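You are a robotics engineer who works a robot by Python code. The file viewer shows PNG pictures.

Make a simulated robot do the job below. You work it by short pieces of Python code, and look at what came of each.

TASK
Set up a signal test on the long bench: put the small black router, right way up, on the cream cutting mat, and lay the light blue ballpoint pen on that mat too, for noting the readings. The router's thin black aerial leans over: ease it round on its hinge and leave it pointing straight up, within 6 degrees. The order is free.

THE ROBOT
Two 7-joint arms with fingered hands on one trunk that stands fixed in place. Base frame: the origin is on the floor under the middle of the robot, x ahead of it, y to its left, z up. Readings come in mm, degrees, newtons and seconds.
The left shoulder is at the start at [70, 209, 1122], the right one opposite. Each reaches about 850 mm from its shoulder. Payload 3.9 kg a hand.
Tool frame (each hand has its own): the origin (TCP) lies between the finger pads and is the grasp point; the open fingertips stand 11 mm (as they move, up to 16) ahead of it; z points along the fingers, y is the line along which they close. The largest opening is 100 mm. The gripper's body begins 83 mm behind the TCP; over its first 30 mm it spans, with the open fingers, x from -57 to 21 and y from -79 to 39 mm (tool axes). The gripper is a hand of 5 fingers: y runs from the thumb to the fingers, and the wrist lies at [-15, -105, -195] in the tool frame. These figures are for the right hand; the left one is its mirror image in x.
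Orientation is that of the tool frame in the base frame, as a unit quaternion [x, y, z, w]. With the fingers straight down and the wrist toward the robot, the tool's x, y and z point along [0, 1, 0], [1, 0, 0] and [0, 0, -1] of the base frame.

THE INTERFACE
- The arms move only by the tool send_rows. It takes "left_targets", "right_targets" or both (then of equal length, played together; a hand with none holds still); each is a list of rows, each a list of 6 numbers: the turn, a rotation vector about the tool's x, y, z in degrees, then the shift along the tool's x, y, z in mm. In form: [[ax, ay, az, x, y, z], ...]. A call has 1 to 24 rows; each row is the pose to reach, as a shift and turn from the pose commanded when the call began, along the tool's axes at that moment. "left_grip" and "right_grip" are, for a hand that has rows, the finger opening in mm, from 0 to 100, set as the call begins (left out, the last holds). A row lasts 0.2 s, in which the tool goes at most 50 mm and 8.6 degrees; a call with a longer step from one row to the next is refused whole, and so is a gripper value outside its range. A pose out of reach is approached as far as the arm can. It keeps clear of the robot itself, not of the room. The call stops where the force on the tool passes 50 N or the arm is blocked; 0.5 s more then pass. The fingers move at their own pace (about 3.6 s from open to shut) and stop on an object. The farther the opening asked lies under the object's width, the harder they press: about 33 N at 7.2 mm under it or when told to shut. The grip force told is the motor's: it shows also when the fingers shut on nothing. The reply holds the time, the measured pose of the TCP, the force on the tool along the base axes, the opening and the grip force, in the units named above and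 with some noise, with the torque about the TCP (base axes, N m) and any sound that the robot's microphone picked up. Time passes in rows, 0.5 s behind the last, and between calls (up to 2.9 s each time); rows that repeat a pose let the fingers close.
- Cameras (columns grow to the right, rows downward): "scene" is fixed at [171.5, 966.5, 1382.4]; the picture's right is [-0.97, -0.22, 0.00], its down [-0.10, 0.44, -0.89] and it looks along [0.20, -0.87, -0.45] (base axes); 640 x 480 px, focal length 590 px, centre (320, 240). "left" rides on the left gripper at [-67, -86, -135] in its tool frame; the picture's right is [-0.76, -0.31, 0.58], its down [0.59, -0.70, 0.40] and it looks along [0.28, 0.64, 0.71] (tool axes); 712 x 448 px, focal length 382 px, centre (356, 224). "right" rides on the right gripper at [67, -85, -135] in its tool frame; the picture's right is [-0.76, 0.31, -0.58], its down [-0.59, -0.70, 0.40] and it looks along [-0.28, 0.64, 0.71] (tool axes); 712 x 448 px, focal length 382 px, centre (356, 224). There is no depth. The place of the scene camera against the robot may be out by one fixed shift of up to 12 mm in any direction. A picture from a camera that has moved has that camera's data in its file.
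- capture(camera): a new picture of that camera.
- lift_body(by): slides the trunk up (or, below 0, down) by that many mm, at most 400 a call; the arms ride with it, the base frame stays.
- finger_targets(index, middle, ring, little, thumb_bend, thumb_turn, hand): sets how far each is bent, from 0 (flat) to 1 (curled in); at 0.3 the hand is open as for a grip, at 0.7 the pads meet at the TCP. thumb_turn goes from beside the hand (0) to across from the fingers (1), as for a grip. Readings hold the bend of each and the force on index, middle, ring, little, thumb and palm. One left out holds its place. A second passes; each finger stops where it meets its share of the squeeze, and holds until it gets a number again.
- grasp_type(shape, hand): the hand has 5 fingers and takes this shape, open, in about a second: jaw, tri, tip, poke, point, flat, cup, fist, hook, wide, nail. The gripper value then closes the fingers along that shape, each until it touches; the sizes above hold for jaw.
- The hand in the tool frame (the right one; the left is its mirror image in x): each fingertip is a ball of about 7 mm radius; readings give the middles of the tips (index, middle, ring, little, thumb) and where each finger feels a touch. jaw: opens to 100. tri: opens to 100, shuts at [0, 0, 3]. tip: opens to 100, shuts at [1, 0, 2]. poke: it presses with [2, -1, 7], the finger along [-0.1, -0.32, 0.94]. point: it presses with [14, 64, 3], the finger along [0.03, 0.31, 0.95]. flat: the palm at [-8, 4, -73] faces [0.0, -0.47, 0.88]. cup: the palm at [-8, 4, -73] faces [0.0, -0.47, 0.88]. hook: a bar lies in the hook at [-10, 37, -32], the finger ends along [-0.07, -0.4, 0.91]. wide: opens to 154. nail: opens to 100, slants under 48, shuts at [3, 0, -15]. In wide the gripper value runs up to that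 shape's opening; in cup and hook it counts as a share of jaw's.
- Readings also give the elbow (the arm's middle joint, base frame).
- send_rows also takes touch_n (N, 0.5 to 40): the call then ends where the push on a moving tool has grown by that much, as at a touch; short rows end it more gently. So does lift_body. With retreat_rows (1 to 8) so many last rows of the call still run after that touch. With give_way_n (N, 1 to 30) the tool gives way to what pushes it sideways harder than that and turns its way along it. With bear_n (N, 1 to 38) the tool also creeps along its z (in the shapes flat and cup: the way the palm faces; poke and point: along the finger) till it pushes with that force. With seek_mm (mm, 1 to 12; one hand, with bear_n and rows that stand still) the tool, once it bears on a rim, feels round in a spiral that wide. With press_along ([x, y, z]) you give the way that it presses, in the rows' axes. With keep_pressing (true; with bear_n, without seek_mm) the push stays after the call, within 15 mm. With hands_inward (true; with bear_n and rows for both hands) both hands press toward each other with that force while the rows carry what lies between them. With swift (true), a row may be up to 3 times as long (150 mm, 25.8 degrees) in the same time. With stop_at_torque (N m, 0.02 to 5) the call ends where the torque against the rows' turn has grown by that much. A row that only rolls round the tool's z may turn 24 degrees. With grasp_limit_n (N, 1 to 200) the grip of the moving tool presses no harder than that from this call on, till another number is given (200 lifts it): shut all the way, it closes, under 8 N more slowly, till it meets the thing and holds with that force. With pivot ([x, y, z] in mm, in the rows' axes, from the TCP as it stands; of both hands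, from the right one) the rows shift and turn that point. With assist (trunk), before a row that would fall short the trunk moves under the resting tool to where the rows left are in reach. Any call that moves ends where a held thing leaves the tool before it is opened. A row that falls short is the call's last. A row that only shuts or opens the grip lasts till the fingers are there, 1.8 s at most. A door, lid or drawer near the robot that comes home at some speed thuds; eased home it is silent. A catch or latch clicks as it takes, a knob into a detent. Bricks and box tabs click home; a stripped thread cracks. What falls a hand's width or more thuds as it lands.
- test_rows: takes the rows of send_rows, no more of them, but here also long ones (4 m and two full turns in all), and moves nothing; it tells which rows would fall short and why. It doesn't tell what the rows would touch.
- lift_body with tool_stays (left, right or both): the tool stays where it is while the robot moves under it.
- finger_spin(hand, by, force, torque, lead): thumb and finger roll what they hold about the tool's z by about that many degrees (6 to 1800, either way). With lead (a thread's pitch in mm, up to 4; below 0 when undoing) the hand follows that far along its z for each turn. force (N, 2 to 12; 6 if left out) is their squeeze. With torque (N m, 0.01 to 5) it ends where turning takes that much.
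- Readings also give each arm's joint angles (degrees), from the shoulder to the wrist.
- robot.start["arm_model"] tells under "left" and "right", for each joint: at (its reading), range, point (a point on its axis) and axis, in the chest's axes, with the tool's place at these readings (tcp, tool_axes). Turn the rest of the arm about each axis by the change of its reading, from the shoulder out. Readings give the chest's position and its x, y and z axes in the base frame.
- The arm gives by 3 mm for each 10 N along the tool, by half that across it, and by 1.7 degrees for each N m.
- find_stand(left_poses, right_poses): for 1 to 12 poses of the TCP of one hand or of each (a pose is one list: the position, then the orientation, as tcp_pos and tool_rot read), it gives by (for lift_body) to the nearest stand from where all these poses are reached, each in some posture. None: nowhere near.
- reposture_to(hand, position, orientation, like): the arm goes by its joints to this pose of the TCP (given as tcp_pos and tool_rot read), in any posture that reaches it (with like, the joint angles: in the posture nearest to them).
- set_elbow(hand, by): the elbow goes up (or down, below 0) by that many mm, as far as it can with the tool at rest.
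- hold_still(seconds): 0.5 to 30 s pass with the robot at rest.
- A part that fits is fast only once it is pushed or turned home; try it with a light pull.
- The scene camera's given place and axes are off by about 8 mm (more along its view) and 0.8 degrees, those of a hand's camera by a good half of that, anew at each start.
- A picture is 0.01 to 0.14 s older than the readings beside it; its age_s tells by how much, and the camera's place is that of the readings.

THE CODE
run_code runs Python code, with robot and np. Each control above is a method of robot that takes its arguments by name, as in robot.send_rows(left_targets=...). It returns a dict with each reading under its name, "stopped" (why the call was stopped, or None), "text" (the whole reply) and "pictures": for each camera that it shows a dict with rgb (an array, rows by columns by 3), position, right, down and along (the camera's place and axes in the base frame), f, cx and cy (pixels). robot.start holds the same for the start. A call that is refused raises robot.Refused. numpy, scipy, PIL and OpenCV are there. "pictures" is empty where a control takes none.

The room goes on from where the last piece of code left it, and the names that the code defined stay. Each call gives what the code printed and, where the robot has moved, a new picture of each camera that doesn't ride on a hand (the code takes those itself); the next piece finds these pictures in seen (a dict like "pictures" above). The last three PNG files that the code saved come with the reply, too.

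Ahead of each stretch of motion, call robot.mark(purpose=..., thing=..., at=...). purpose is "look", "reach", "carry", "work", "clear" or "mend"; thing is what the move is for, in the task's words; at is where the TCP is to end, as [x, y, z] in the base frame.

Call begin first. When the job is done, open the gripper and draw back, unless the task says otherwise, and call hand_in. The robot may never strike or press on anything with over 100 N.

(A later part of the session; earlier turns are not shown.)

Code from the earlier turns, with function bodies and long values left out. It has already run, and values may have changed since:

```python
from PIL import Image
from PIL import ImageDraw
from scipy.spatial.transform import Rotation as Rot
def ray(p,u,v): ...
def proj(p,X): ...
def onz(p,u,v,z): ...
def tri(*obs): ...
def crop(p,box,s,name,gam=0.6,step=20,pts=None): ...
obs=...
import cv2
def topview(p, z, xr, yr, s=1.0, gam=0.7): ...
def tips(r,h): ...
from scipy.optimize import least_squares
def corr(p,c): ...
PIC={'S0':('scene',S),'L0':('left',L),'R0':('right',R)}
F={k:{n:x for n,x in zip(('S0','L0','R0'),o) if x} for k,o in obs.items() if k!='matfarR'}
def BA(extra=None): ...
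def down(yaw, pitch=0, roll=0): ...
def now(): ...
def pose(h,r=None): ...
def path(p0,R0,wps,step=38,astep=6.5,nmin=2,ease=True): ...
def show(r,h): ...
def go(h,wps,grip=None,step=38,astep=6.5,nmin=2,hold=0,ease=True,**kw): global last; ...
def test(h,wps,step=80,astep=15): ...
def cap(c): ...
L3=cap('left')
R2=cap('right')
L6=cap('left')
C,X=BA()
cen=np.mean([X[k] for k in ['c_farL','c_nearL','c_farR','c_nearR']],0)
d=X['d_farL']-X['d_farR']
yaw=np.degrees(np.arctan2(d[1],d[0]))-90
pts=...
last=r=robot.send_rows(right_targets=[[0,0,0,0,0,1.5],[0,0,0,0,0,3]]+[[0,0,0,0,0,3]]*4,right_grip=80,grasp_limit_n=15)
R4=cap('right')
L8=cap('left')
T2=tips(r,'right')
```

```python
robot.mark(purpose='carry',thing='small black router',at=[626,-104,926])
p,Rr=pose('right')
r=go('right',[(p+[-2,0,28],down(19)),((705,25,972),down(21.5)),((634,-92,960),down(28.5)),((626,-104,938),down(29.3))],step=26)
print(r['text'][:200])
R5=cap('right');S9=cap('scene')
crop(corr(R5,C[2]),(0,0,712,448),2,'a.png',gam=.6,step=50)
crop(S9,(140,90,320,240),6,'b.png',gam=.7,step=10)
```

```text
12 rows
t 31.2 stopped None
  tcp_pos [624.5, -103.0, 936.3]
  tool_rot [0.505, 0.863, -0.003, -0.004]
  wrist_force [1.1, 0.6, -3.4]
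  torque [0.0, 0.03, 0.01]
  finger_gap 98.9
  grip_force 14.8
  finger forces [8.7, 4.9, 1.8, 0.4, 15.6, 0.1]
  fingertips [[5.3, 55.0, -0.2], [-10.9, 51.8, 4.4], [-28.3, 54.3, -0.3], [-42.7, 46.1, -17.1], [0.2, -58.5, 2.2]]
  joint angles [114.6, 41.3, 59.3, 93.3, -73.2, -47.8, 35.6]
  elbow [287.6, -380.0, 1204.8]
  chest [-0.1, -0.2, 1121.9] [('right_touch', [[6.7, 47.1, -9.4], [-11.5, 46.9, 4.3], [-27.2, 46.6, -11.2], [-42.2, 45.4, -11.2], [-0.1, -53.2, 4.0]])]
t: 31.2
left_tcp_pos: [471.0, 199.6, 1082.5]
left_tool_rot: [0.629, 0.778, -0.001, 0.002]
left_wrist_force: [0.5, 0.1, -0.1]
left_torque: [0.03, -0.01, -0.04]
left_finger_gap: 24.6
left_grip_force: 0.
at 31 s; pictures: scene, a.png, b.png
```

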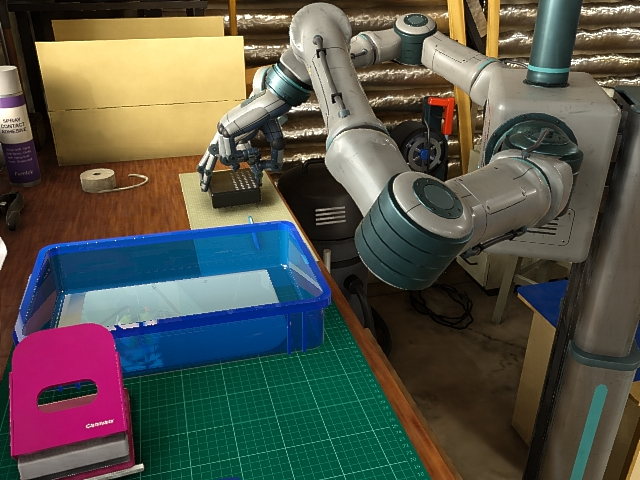

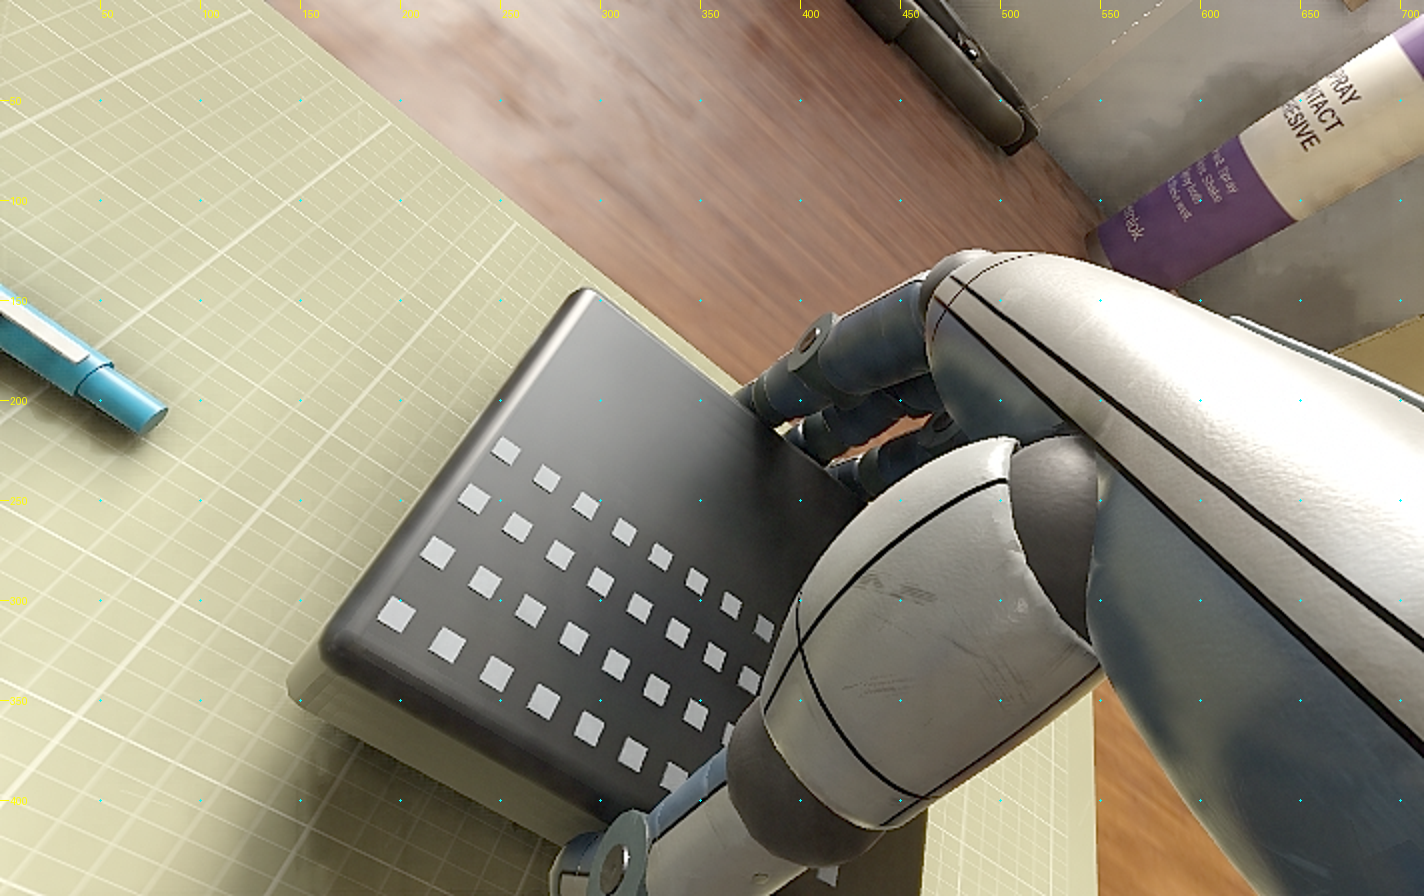

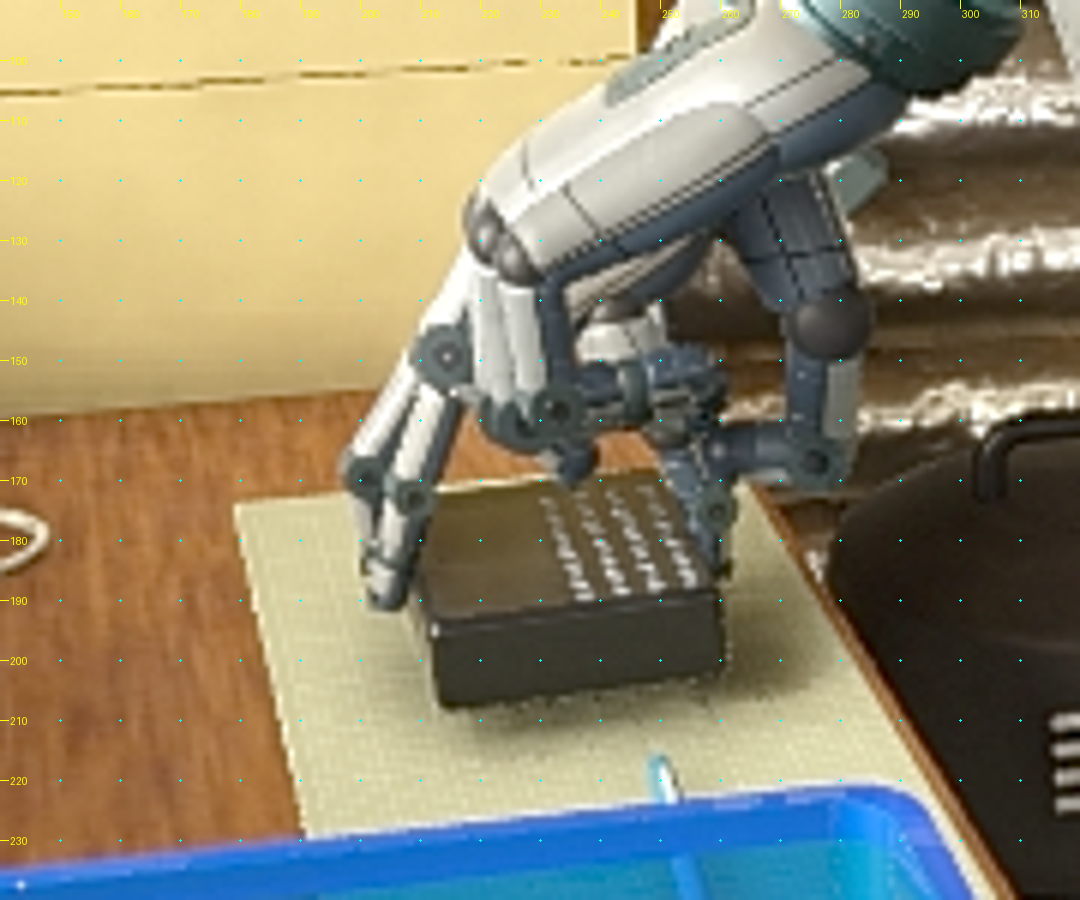

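```python
last=r=robot.send_rows(right_targets=[[0,0,0,0,0,z] for z in (4,7,9,11,13,15,17,19)],touch_n=5);show(r,'right')
R6=cap('right');S10=cap('scene');rp=r
crop(corr(R6,C[2]),(0,0,712,448),2,'a.png',gam=.6,step=50)
```

```text
t 32.7 stopped stopped in row 5 (right hand): the force on the tool changed by as much as was asked; the commanded pose now lies on the row's line, as far along as the tool got
  tcp_pos [624.5, -103.2, 930.1]
  tool_rot [0.505, 0.863, -0.001, -0.004]
  wrist_force [-0.3, 0.4, -0.9]
  torque [0.03, -0.05, 0.0]
  finger_gap 99.3
  grip_force 15.2
  finger forces [9.0, 5.4, 1.2, 0.0, 15.5, 0.0]
  fingertips [[5.3, 55.0, -0.2], [-10.9, 51.8, 4.4], [-26.7, 54.6, -0.4], [-42.9, 44.6, -16.2], [0.2, -58.5, 2.2]]
  joint angles [114.3, 41.0, 58.5, 93.3, -74.2, -46.4, 35.8]
  elbow [289.5, -379.7, 1203.6]
  chest [-0.4, -0.1, 1121.8] [('right_touch', [[6.8, 47.3, -9.6], [-10.4, 46.9, 4.4], [-27.8, 47.0, -9.8], None, [-0.3, -53.1, 2.7]])]
at 33 s; pictures: scene, a.png
```

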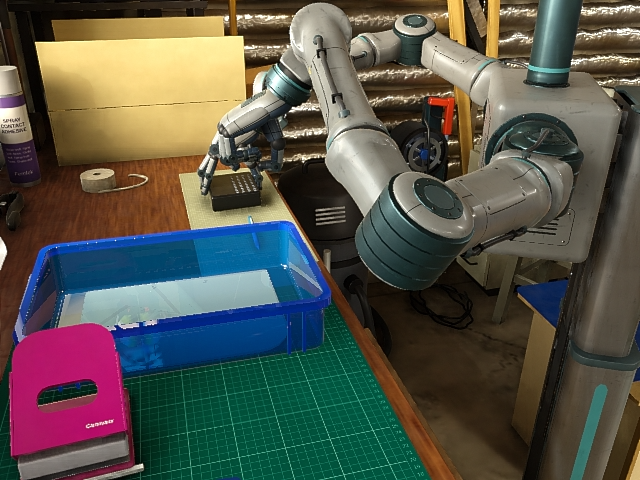

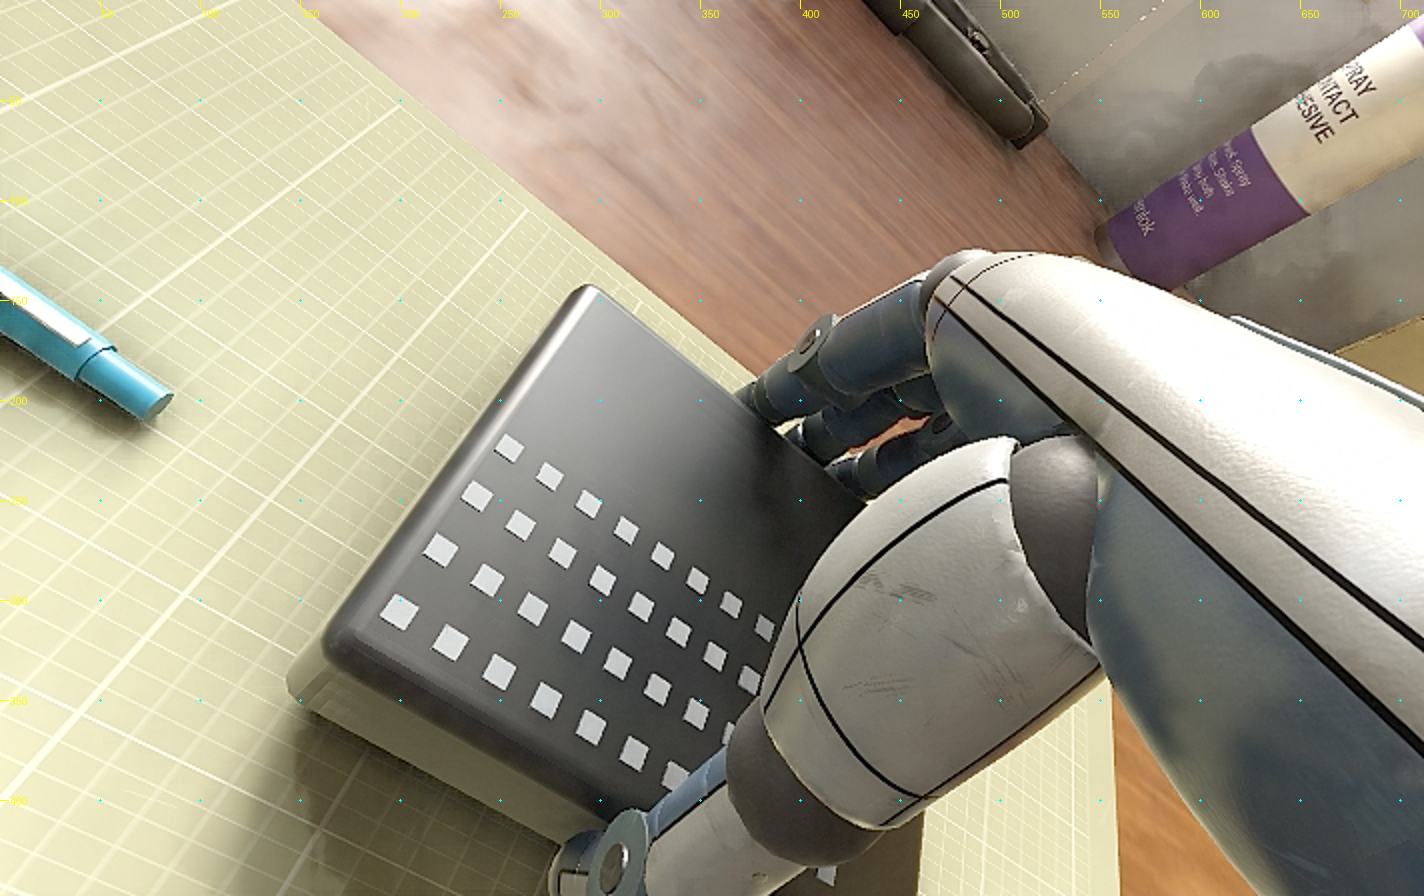

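```python
# router model in its own frame (u right, n forward), from the first fit
def frame(yaw):
    a=np.radians(yaw);return np.array([[np.sin(a),-np.cos(a),0],[np.cos(a),np.sin(a),0],[0,0,1]]).T
c0=np.r_[cen[:2],X['d_farL'][2]]
M={k:frame(yaw).T@(X[k]-c0) for k in obs if k[0] in 'dcba'}
for k in M:print(k,M[k])
def dot(i,j): return M['d_farL']+(M['d_farR']-M['d_farL'])*i/10+(M['d_nearL']-M['d_farL'])*j/3
ob=[(dot(0,0),(254.3,223.8)),(dot(0,3),(199.8,306)),(dot(7,0),(382.5,314)),(dot(5,3),(316.5,377)),(M['c_farL'],(294,141)),(dot(10,3),(413.5,437))]
R6c=corr(R6,C[2])
s=least_squares(lambda v:np.concatenate([proj(R6c,v[:3]+frame(v[3])@m)-uv for m,uv in ob]),[622,-104,940,29]);print(s.x,s.fun)
c1,yaw1=s.x[:3],s.x[3];Fr=frame(yaw1)
hb=c1+Fr@M['ant_base'];tp=c1+Fr@M['ant_tip'];print(hb,tp)
cp=np.array([13.5,56.4,-20])
def fp(u,n,z,pitch=45):
    Rr=down(yaw1,pitch);return (hb+Fr@[u,n,z]-Rr.apply(cp),Rr)
p,Rr=pose('right')
A=(p+Fr@[0,-12,78],down(yaw1,10))
W=[fp(5,-5,150,32),fp(75,-8,150,45),fp(86,0,88,45)]
def clear(p0,R0,wps,lo,hi):
    out=[]
    for row in path(p0,R0,wps,step=15,astep=3,ease=False):
        Rr=R0*Rot.from_rotvec(np.radians(row[:3]));pp=p0+R0.apply(row[3:])
        q=Rr.inv().apply(np.linspace(hb,tp,30)-pp)
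        out.append(np.linalg.norm(np.maximum(np.maximum(lo-q,q-hi),0),axis=1).min())
    return np.round(out)
print(clear(p,Rr,[(p+[0,0,35],Rr),A],np.array([-58,-80,-127]),np.array([24,80,11])))
print(clear(*A,W,np.array([-58,-53,-127]),np.array([27,69,4])))
print([w[0] for w in W])
test('right',[A]+W+[fp(10,0,105)])
```

```text
d_farL [-54.15  -3.08   0.  ]
d_nearL [-53.82 -39.01   0.  ]
d_farR [35.89 -3.08  0.01]
d_nearR [ 36.15 -39.23   0.05]
c_farL [-60.17  47.9   -1.63]
c_nearL [-60.04 -47.93  -1.92]
c_farR [60.18 47.88 -1.13]
c_nearR [ 60.03 -47.85  -0.49]
b_nearL [-59.44 -48.2  -31.19]
ant_base [ 46.96 -59.14 -19.34]
ant_tip [113.49 -57.49  91.95]
[ 622.95 -104.12  941.01   28.94] [ 0.53  0.45 -0.17  1.64 -0.02  0.32 -0.39  0.84  2.21 -2.65 -1.7  -1.49]
[ 593.92 -173.83  921.67] [ 627.55 -231.26 1032.96]
[ 0.  3. 10. 16. 20. 22. 25.]
[27. 26. 23. 20. 17. 12.  7. 10. 15. 17. 17. 16. 13.  5.  2.  4.  6.  8.]
[array([ 565.91, -210.46, 1024.82]), array([ 607.21, -267.61, 1017.65]), array([ 619.54, -273.36,  955.65])]
6 every row is in reach
right fingertips at the last pose, as now bent (base frame): [[614.0, -182.0, 1011.0], [622.0, -197.0, 1006.0], [629.0, -211.0, 1011.0], [621.0, -234.0, 1015.0], [548.0, -225.0, 929.0]]
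at 33 s; pictures: scene
```

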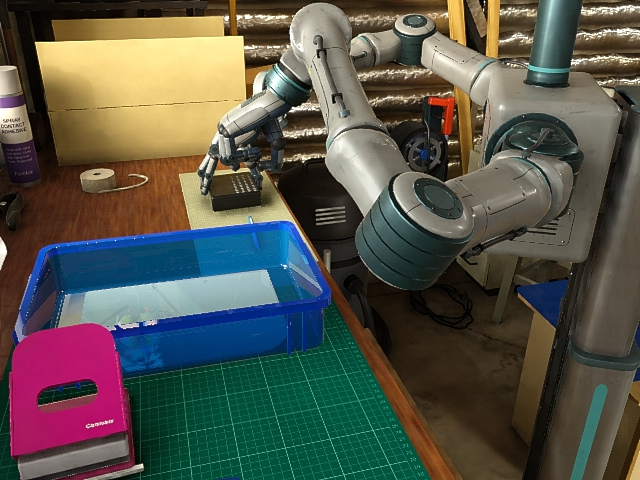

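```python
robot.mark(purpose='clear',thing='small black router',at=A[0].round().tolist())
last=r=robot.send_rows(right_targets=[[0,0,0,0,0,1]]*3,right_grip=120);show(r,'right')
if r['right_finger_gap']>114:
    r=go('right',[(p+[0,0,35],Rr),A],step=28,astep=5)
    R7=cap('right');S11=cap('scene')
    mp=[c1+Fr@m for m in M.values()]
    crop(corr(R7,C[2]),(0,0,712,448),2,'a.png',gam=.6,step=50,pts=mp)
    crop(corr(S11,C[0]),(140,90,320,240),6,'b.png',gam=.7,step=10,pts=mp)
```

```text
t 33.8 stopped None
  tcp_pos [625.3, -102.5, 927.5]
  tool_rot [0.505, 0.863, -0.003, -0.003]
  wrist_force [0.7, 0.5, 0.1]
  torque [-0.02, 0.01, 0.01]
  finger_gap 120.8
  grip_force 0.0
  finger forces [0.0, 0.0, 0.0, 0.1, 0.1, 0.0]
  fingertips [[6.3, 65.0, -6.0], [-10.8, 67.0, -2.1], [-25.7, 67.1, -5.8], [-42.1, 59.8, -26.0], [-1.9, -69.2, -2.9]]
  joint angles [114.2, 40.9, 58.5, 93.2, -74.2, -46.5, 35.8]
  elbow [289.7, -379.3, 1204.2]
  chest [-0.3, -0.0, 1121.8] []
6 rows
t 35.4 stopped None
  tcp_pos [612.6, -110.3, 1008.8]
  tool_rot [0.507, 0.857, 0.072, 0.046]
  wrist_force [-0.5, 0.1, 0.8]
  torque [-0.01, -0.01, 0.02]
  finger_gap 119.9
  grip_force 0.1
  finger forces [0.1, 0.1, 0.0, 0.0, 0.1, 0.0]
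  fingertips [[6.3, 65.0, -6.0], [-10.8, 67.0, -2.1], [-27.2, 68.4, -5.3], [-43.3, 62.7, -28.3], [-0.2, -68.5, -2.2]]
  joint angles [122.9, 50.0, 59.8, 103.7, -80.9, -44.5, 41.2]
  elbow [251.0, -411.7, 1221.0]
  chest [-0.5, -0.0, 1122.0] []
at 35 s; pictures: scene, a.png, b.png
```

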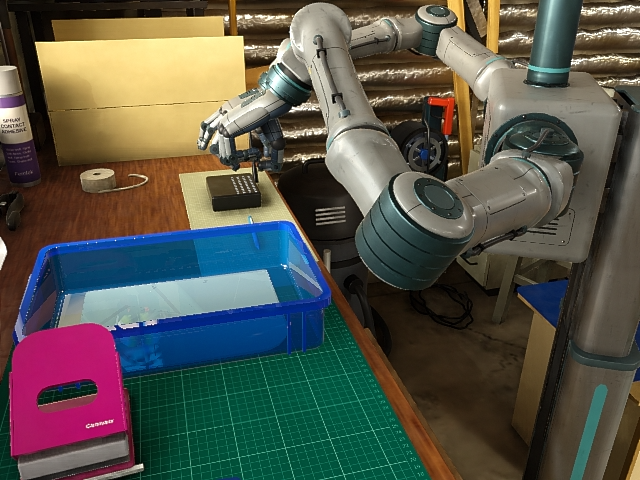

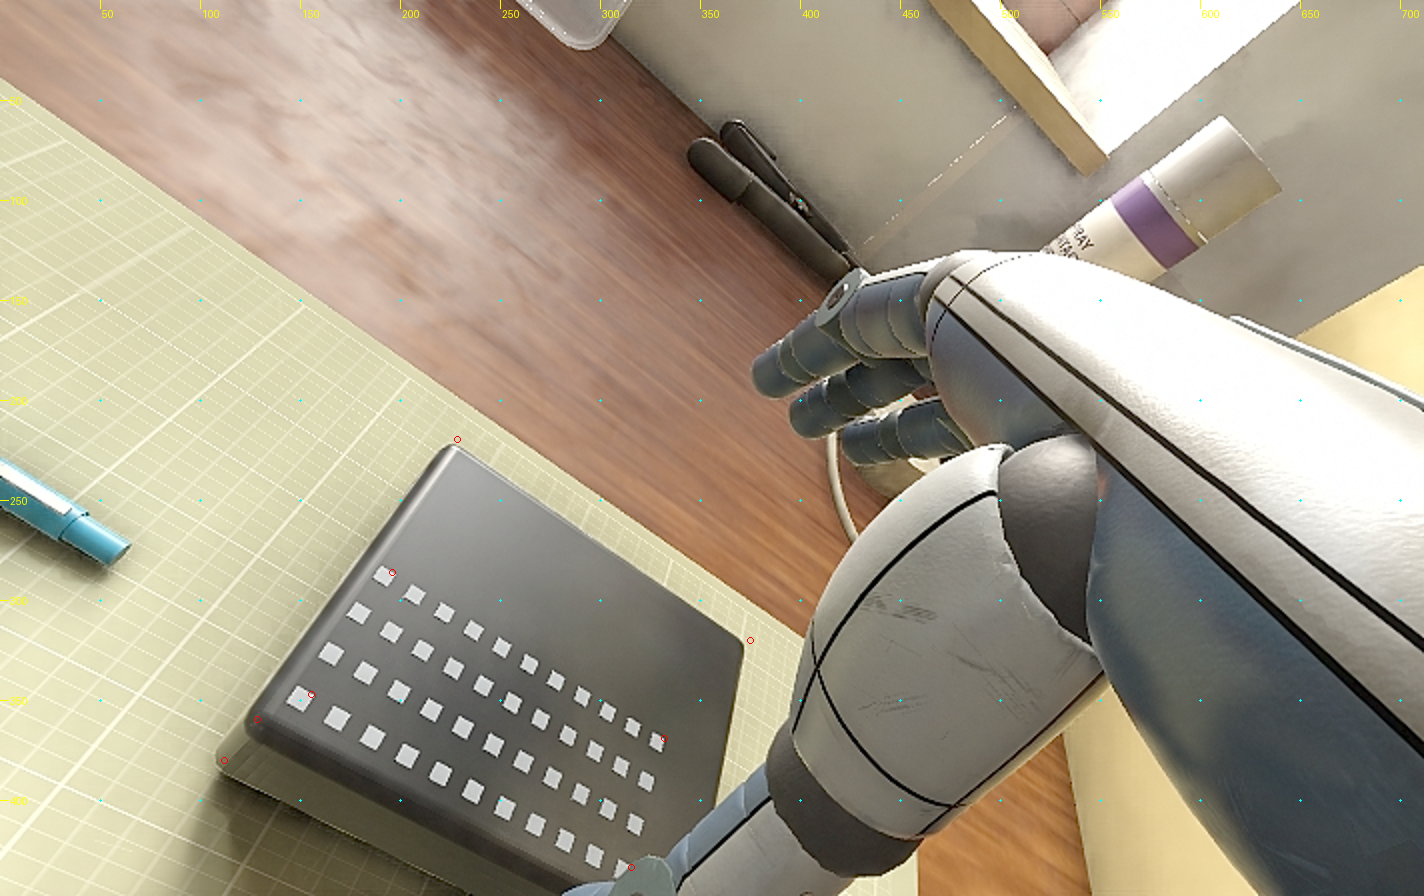

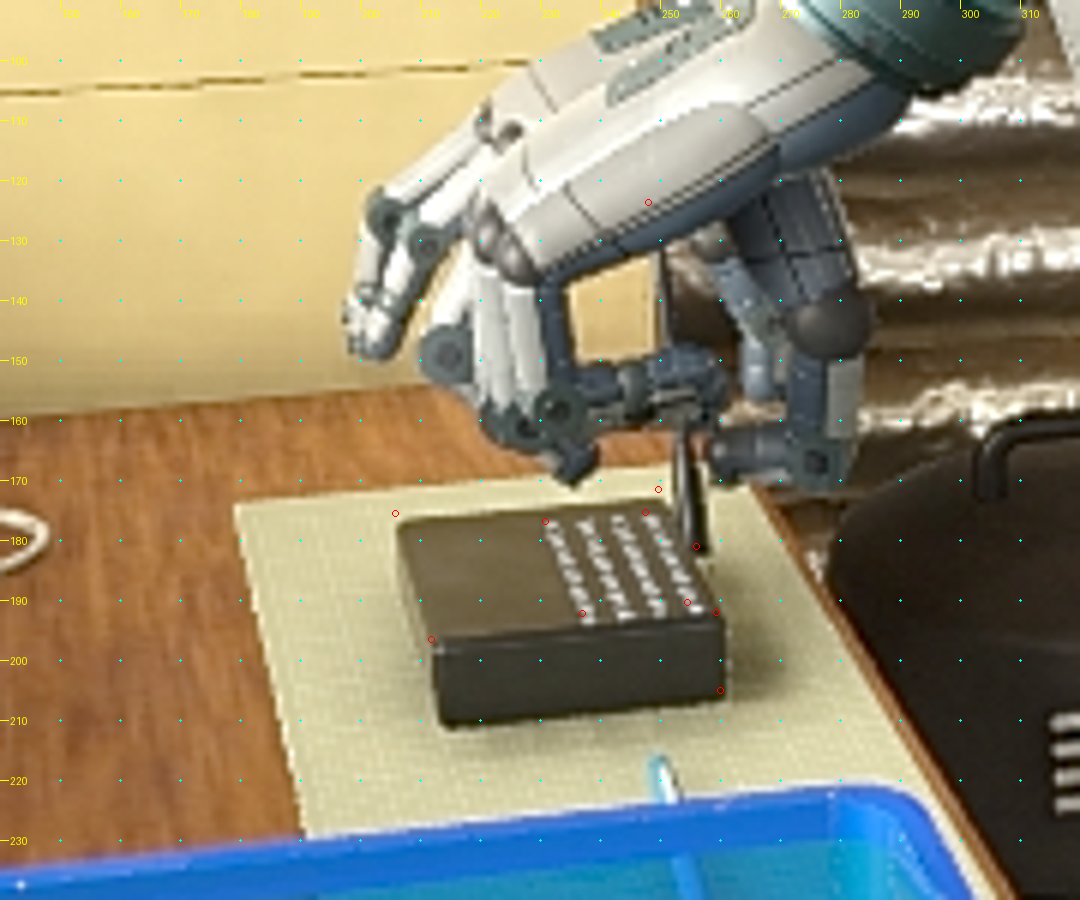

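```python
ob=[(dot(0,0),(191.7,287.7)),(dot(0,3),(149.7,348.5)),(dot(10,0),(328.3,371)),(dot(10,2),(317.7,412.3)),(dot(9,3),(297.3,428)),(M['c_farL'],(225.5,221)),(M['c_farR'],(373,324))]
R7c=corr(R7,C[2])
s=least_squares(lambda v:np.concatenate([proj(R7c,v[:3]+frame(v[3])@m)-uv for m,uv in ob]),[622,-104,940,29]);print(s.x,s.fun)
c1,yaw1=s.x[:3],s.x[3];Fr=frame(yaw1);hb=c1+Fr@M['ant_base'];tp=c1+Fr@M['ant_tip'];print(hb,tp)
W=[fp(5,-8,160,32),fp(85,-10,156,45),fp(92,0,88,45)]
robot.mark(purpose='reach',thing="router's thin black aerial",at=W[-1][0].round().tolist())
last=r=robot.grasp_type(shape='point',hand='right');show(r,'right')
print(clear(*pose('right'),W,np.array([-58,-53,-127]),np.array([27,69,4])))
r=go('right',W,step=28,astep=6)
R8=cap('right');S12=cap('scene')
mp=[c1+Fr@m for m in M.values()]
crop(corr(R8,C[2]),(0,0,712,448),2,'a.png',gam=.6,step=50,pts=mp+list(tips(r,'right')))
crop(corr(S12,C[0]),(160,90,340,240),6,'b.png',gam=.7,step=10,pts=mp)
```

```text
[ 620.95 -103.71  939.91   28.51] [ 0.27 -0.35  0.37 -0.04  0.03  0.54 -0.34  0.53 -0.36  0.64  0.38  0.04 -0.48 -1.74]
[ 591.41 -173.2   920.57] [ 624.61 -230.88 1031.86]
t 37.0 stopped None
  tcp_pos [612.6, -110.3, 1008.5]
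  tool_rot [0.507, 0.858, 0.072, 0.045]
  wrist_force [-0.1, -0.3, -0.5]
  torque [-0.02, -0.01, 0.02]
  finger_gap 0.2
  grip_force 0.1
  finger forces [0.0, 0.0, 0.1, 0.1, 0.1, 0.0]
  fingertips [[13.4, 65.9, -5.1], [-7.9, -18.2, -40.2], [-23.0, -19.5, -43.2], [-35.0, -16.9, -46.3], [18.5, 32.4, -25.3]]
  joint angles [122.9, 49.9, 59.8, 103.7, -80.8, -44.6, 41.2]
  elbow [251.0, -411.7, 1221.0]
  chest [-0.3, -0.0, 1122.0] []
[27. 27. 26. 24. 21. 18. 15. 20. 25. 27. 27. 26. 23. 18. 10. 10. 11. 12. 13.]
12 rows
t 40.2 stopped None
  tcp_pos [619.9, -276.5, 954.2]
  tool_rot [0.473, 0.793, 0.331, 0.195]
  wrist_force [-0.7, 0.1, 1.1]
  torque [-0.01, 0.0, -0.01]
  finger_gap 93.1
  grip_force 0.0
  finger forces [0.2, 0.1, 0.0, 0.0, 0.1, 0.1]
  fingertips [[13.6, 62.8, -3.5], [-9.9, -18.9, -45.0], [-23.0, -21.8, -51.3], [-34.1, -20.0, -55.0], [18.0, 30.1, -25.6]]
  joint angles [69.5, 83.5, 94.9, 105.7, 45.2, -9.8, -137.7]
  elbow [127.3, -490.6, 1102.8]
  chest [0.9, 0.2, 1123.7] []
at 40 s; pictures: scene, a.png, b.png
```

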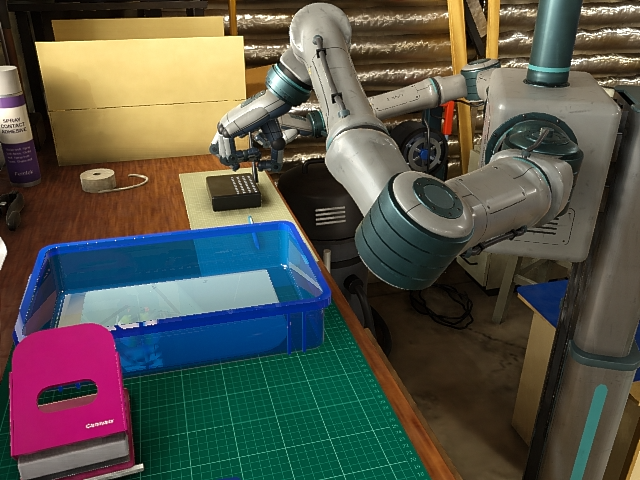

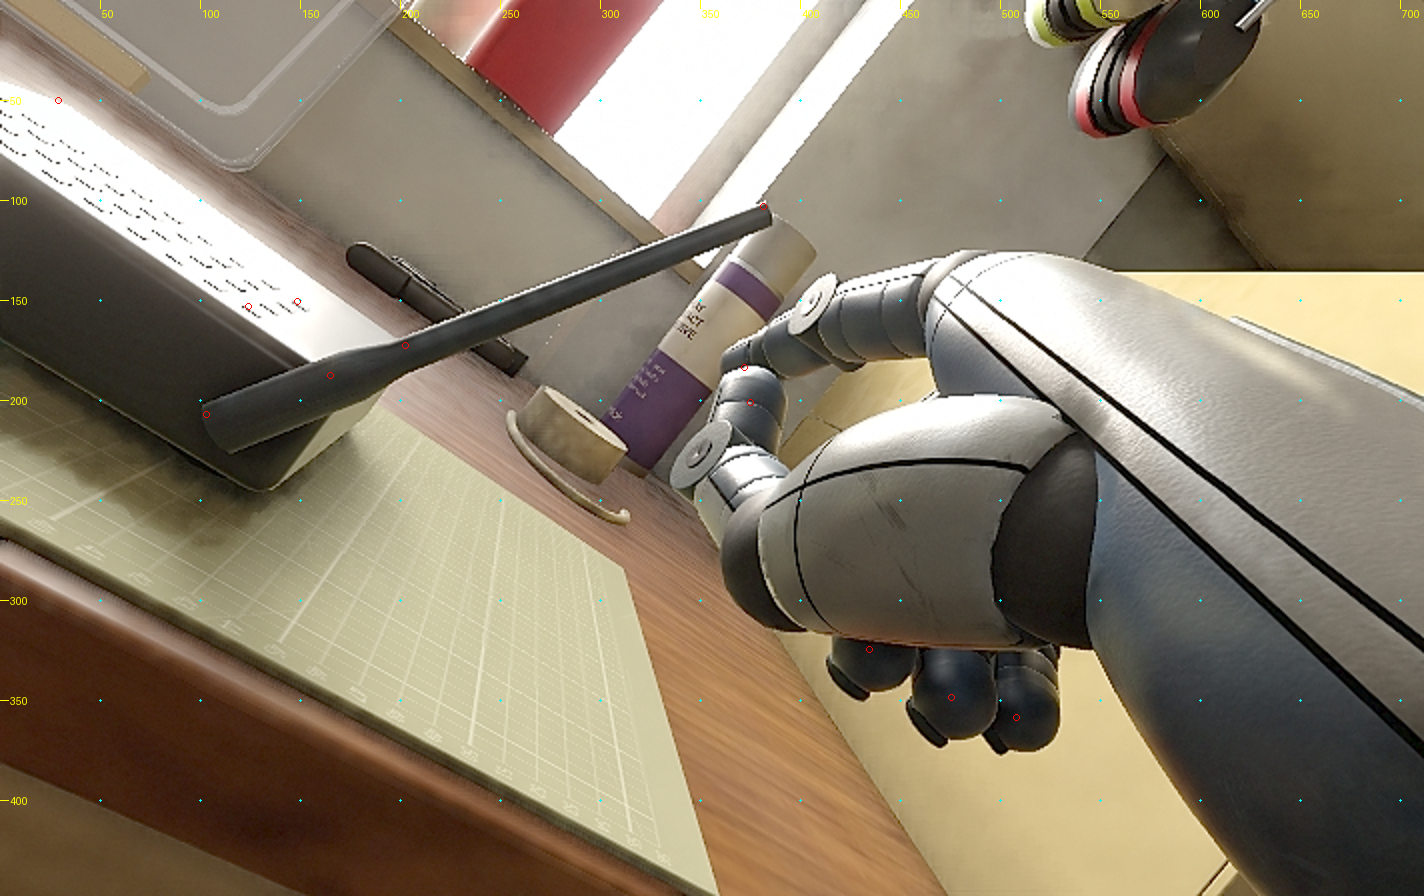

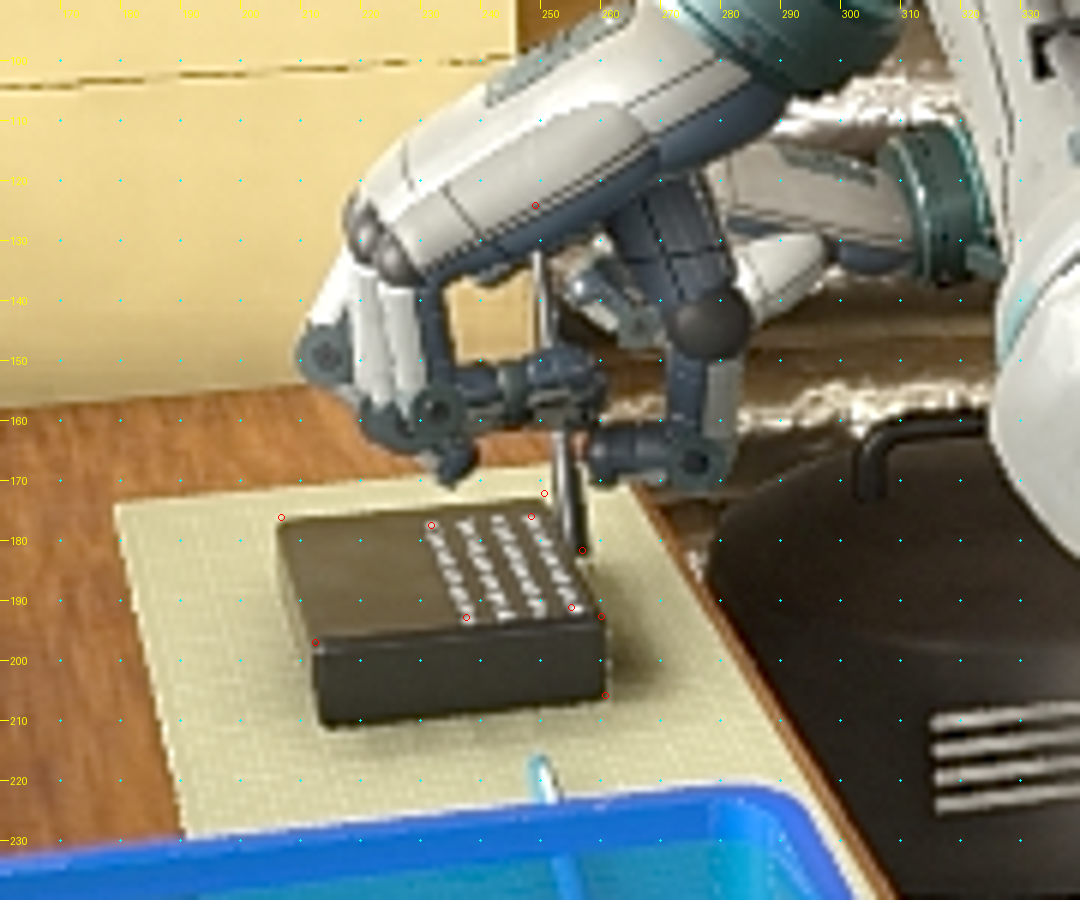

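```python
def onplane(p,u,v,n=0):
    o,d=ray(p,u,v);t=((hb+Fr[:,1]*n-o)@Fr[:,1])/(d@Fr[:,1]);return Fr.T@(o+t*d-hb)
def front(p,name,s=5,ur=(-70,110),zr=(-30,150)):
    us=np.arange(ur[0],ur[1],1/s);zs=np.arange(zr[1],zr[0],-1/s);Z,U=np.meshgrid(zs,us,indexing='ij')
    D=hb+U[...,None]*Fr[:,0]+Z[...,None]*Fr[:,2]-p['position']
    zz=D@p['along']; u=p['cx']+p['f']*(D@p['right'])/zz-0.5; v=p['cy']+p['f']*(D@p['down'])/zz-0.5
    a=(255*(p['rgb']/255.)**.65).astype(np.uint8)
    im=Image.fromarray(cv2.remap(a,u.astype(np.float32),v.astype(np.float32),cv2.INTER_CUBIC));d=ImageDraw.Draw(im)
    for uu in range(ur[0],ur[1],10):
        d.text(((uu-ur[0])*s,0),str(uu),fill='red')
        for z in range(zr[0],zr[1],10):
            x,y=(uu-ur[0])*s,(zr[1]-z)*s;d.ellipse([x-1,y-1,x+1,y+1],fill='red')
    for z in range(zr[0],zr[1],10):d.text((0,(zr[1]-z)*s),str(z),fill='red')
    im.save(name)
R8c=corr(R8,C[2]);b0=onplane(R8c,107.5,214);t0=onplane(R8c,384,107);print(b0,t0,np.degrees(np.arctan2(*(t0-b0)[[0,2]])))
front(R8c,'a.png')
def arc(a,rad=106,off=11,h=(4,2)):
    a=np.radians(a);return fp(h[0]+rad*np.sin(a)+off*np.cos(a),0,h[1]+rad*np.cos(a)-off*np.sin(a))
def fing(r):
    p,Rr=pose('right',r);return Fr.T@(p+Rr.apply(cp)-hb)
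print(fing(last))
robot.mark(purpose='work',thing="router's thin black aerial",at=arc(0)[0].round().tolist())
r=go('right',[arc(32),arc(24),arc(16)],step=4.5,touch_n=4)
print(fing(r))
R9=cap('right');R9c=corr(R9,C[2]);front(R9c,'b.png')
crop(R9c,(0,0,712,448),2,'c.png',gam=.6,step=50,pts=mp+list(tips(r,'right')))
```

```text
[ 2.88 -0.   -1.59] [ 68.14  -0.   110.4 ] 30.235419724066173
[91.1   1.31 87.78]
13 rows
t 45.7 stopped None
  tcp_pos [598.0, -234.2, 967.3]
  tool_rot [0.473, 0.793, 0.33, 0.195]
  wrist_force [0.3, -0.3, 0.3]
  torque [0.04, 0.0, -0.02]
  finger_gap 93.1
  grip_force 0.1
  finger forces [0.3, 0.0, 0.0, 0.0, 0.0, 0.0]
  fingertips [[13.6, 62.8, -3.5], [-9.9, -18.9, -45.0], [-23.0, -21.8, -51.3], [-34.1, -20.0, -55.0], [18.0, 30.1, -25.6]]
  joint angles [148.3, 39.1, -7.3, 115.6, 127.6, -55.5, -157.4]
  elbow [211.3, -392.6, 1296.9]
  chest [0.2, 0.1, 1123.2] []
[ 43.44   2.35 100.83]
at 46 s; pictures: scene, a.png, b.png, c.png
```

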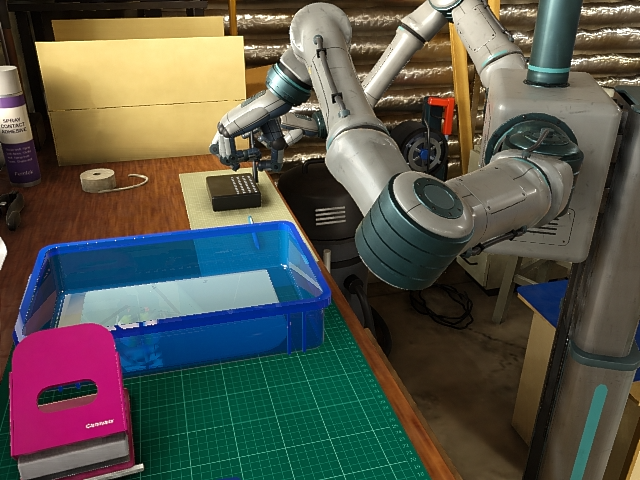

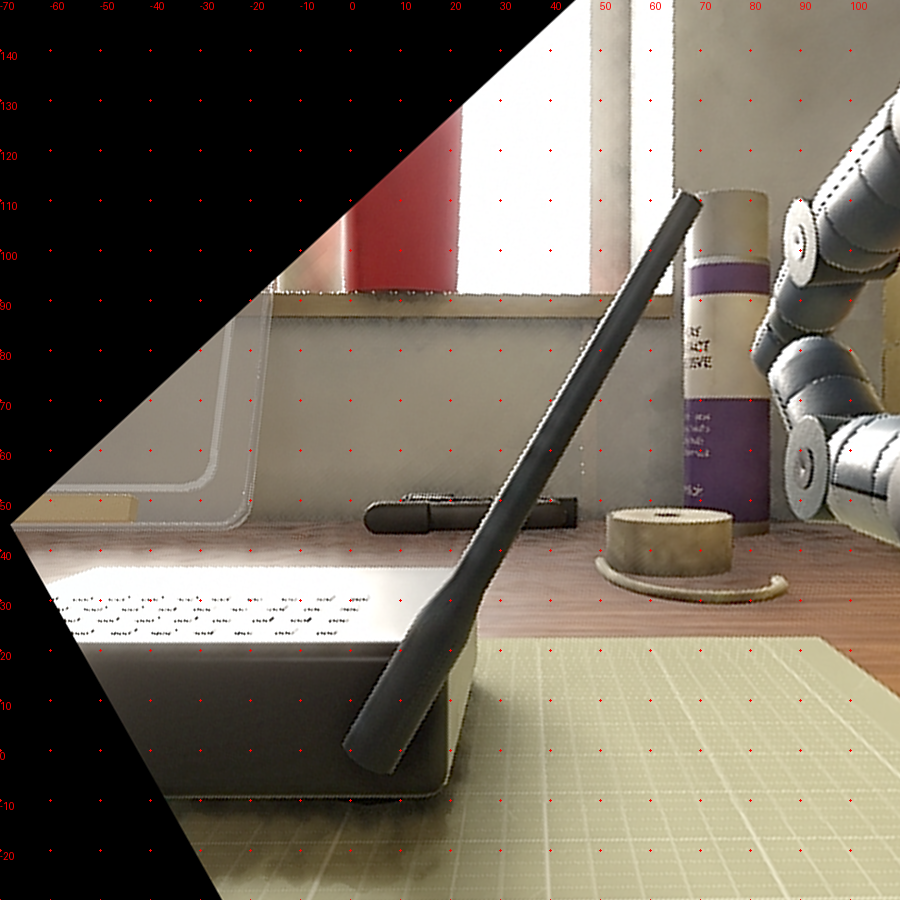

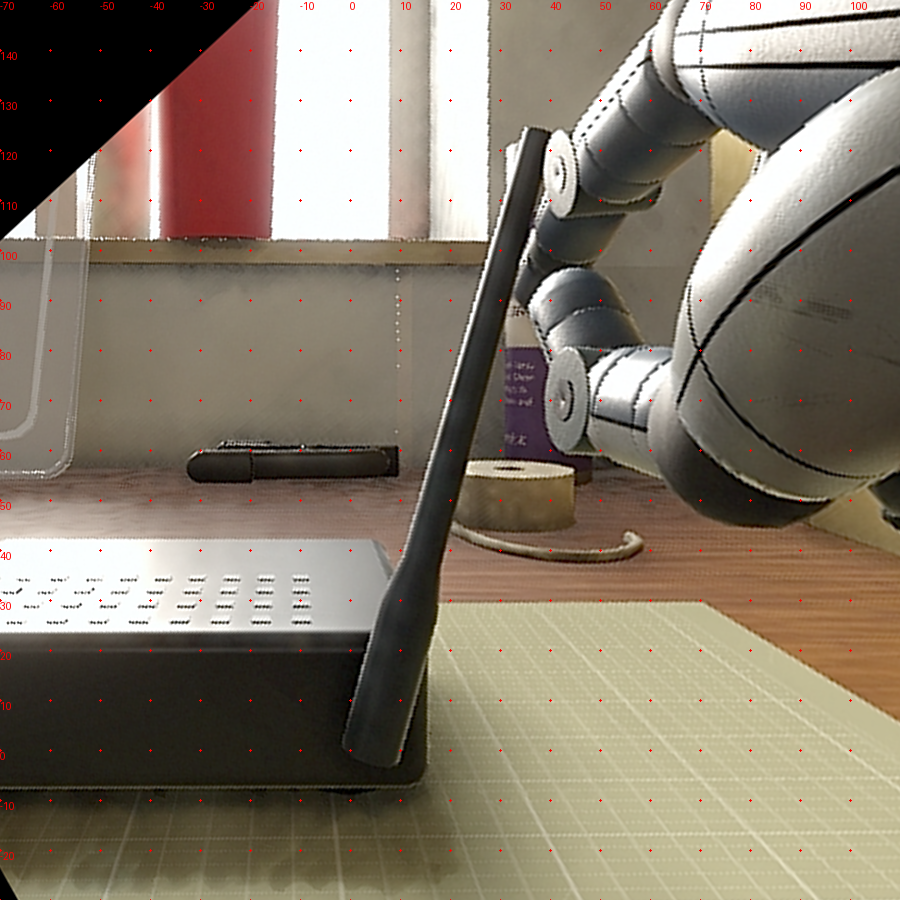

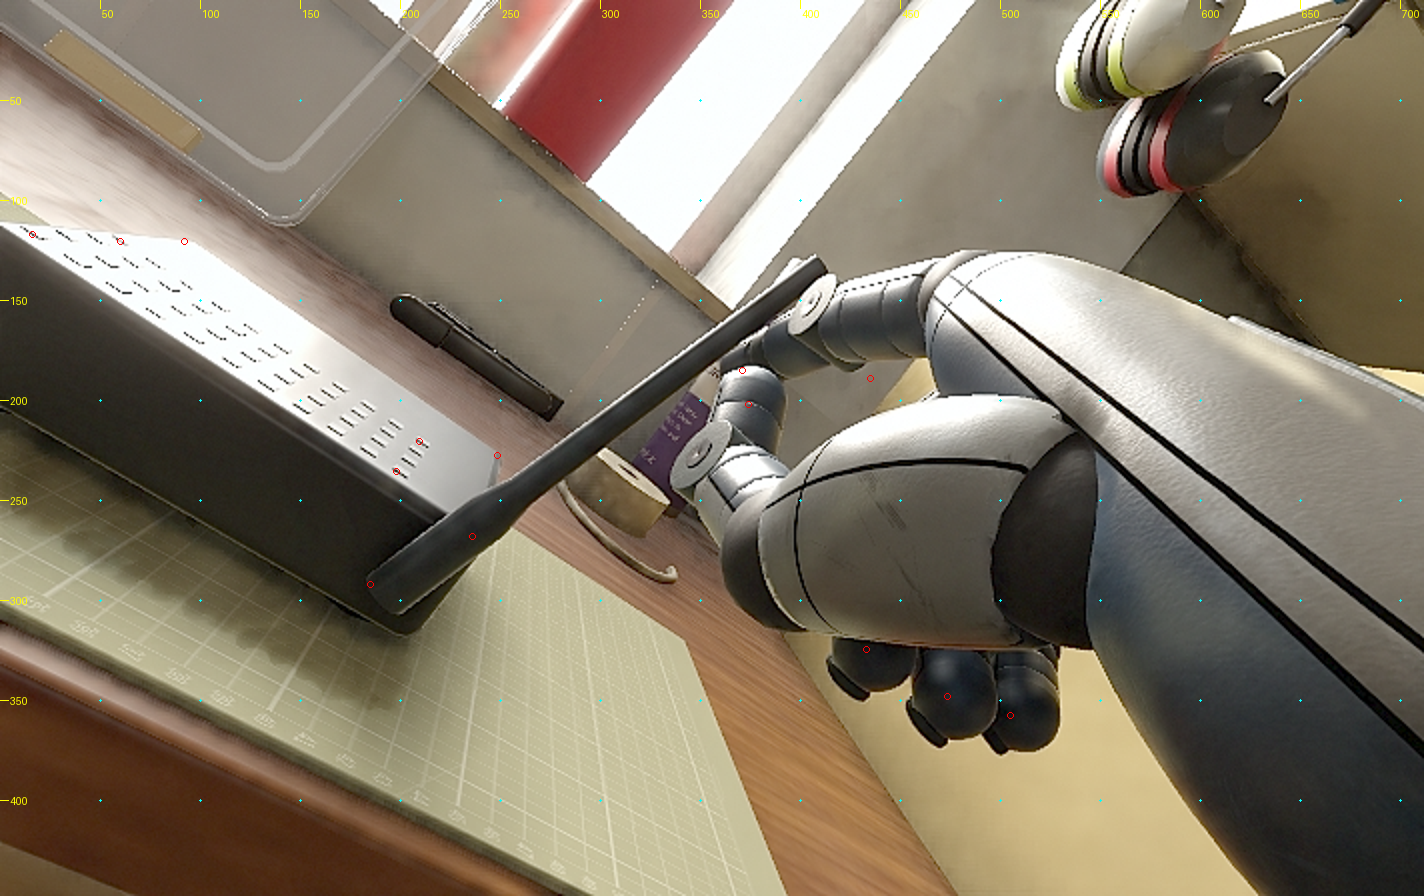

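```python
p,Rr=pose('right')
r=go('right',[(p+Fr@[-13,-0.5,2.2],Rr),(p+Fr@[-26.5,-1,3],Rr)],step=4.5)
print(fing(r))
R10=cap('right');R10c=corr(R10,C[2]);front(R10c,'b.png')
crop(R10c,(0,0,712,448),2,'c.png',gam=.6,step=50,pts=mp+list(tips(r,'right')))
```

```text
8 rows
t 47.5 stopped None
  tcp_pos [583.0, -214.7, 970.3]
  tool_rot [0.474, 0.793, 0.33, 0.196]
  wrist_force [-0.4, 0.3, -0.3]
  torque [-0.01, -0.07, 0.0]
  finger_gap 93.1
  grip_force 0.0
  finger forces [0.2, 0.1, 0.0, 0.0, 0.1, 0.0]
  fingertips [[13.6, 62.8, -3.5], [-9.9, -18.9, -45.0], [-23.0, -21.8, -51.3], [-34.1, -20.0, -55.0], [18.0, 30.1, -25.6]]
  joint angles [149.5, 34.8, -7.8, 120.4, 134.4, -59.1, -159.2]
  elbow [215.2, -375.1, 1307.3]
  chest [0.3, 0.3, 1122.9] []
[ 19.15  -1.52 103.83]
at 48 s; pictures: scene, b.png, c.png
```

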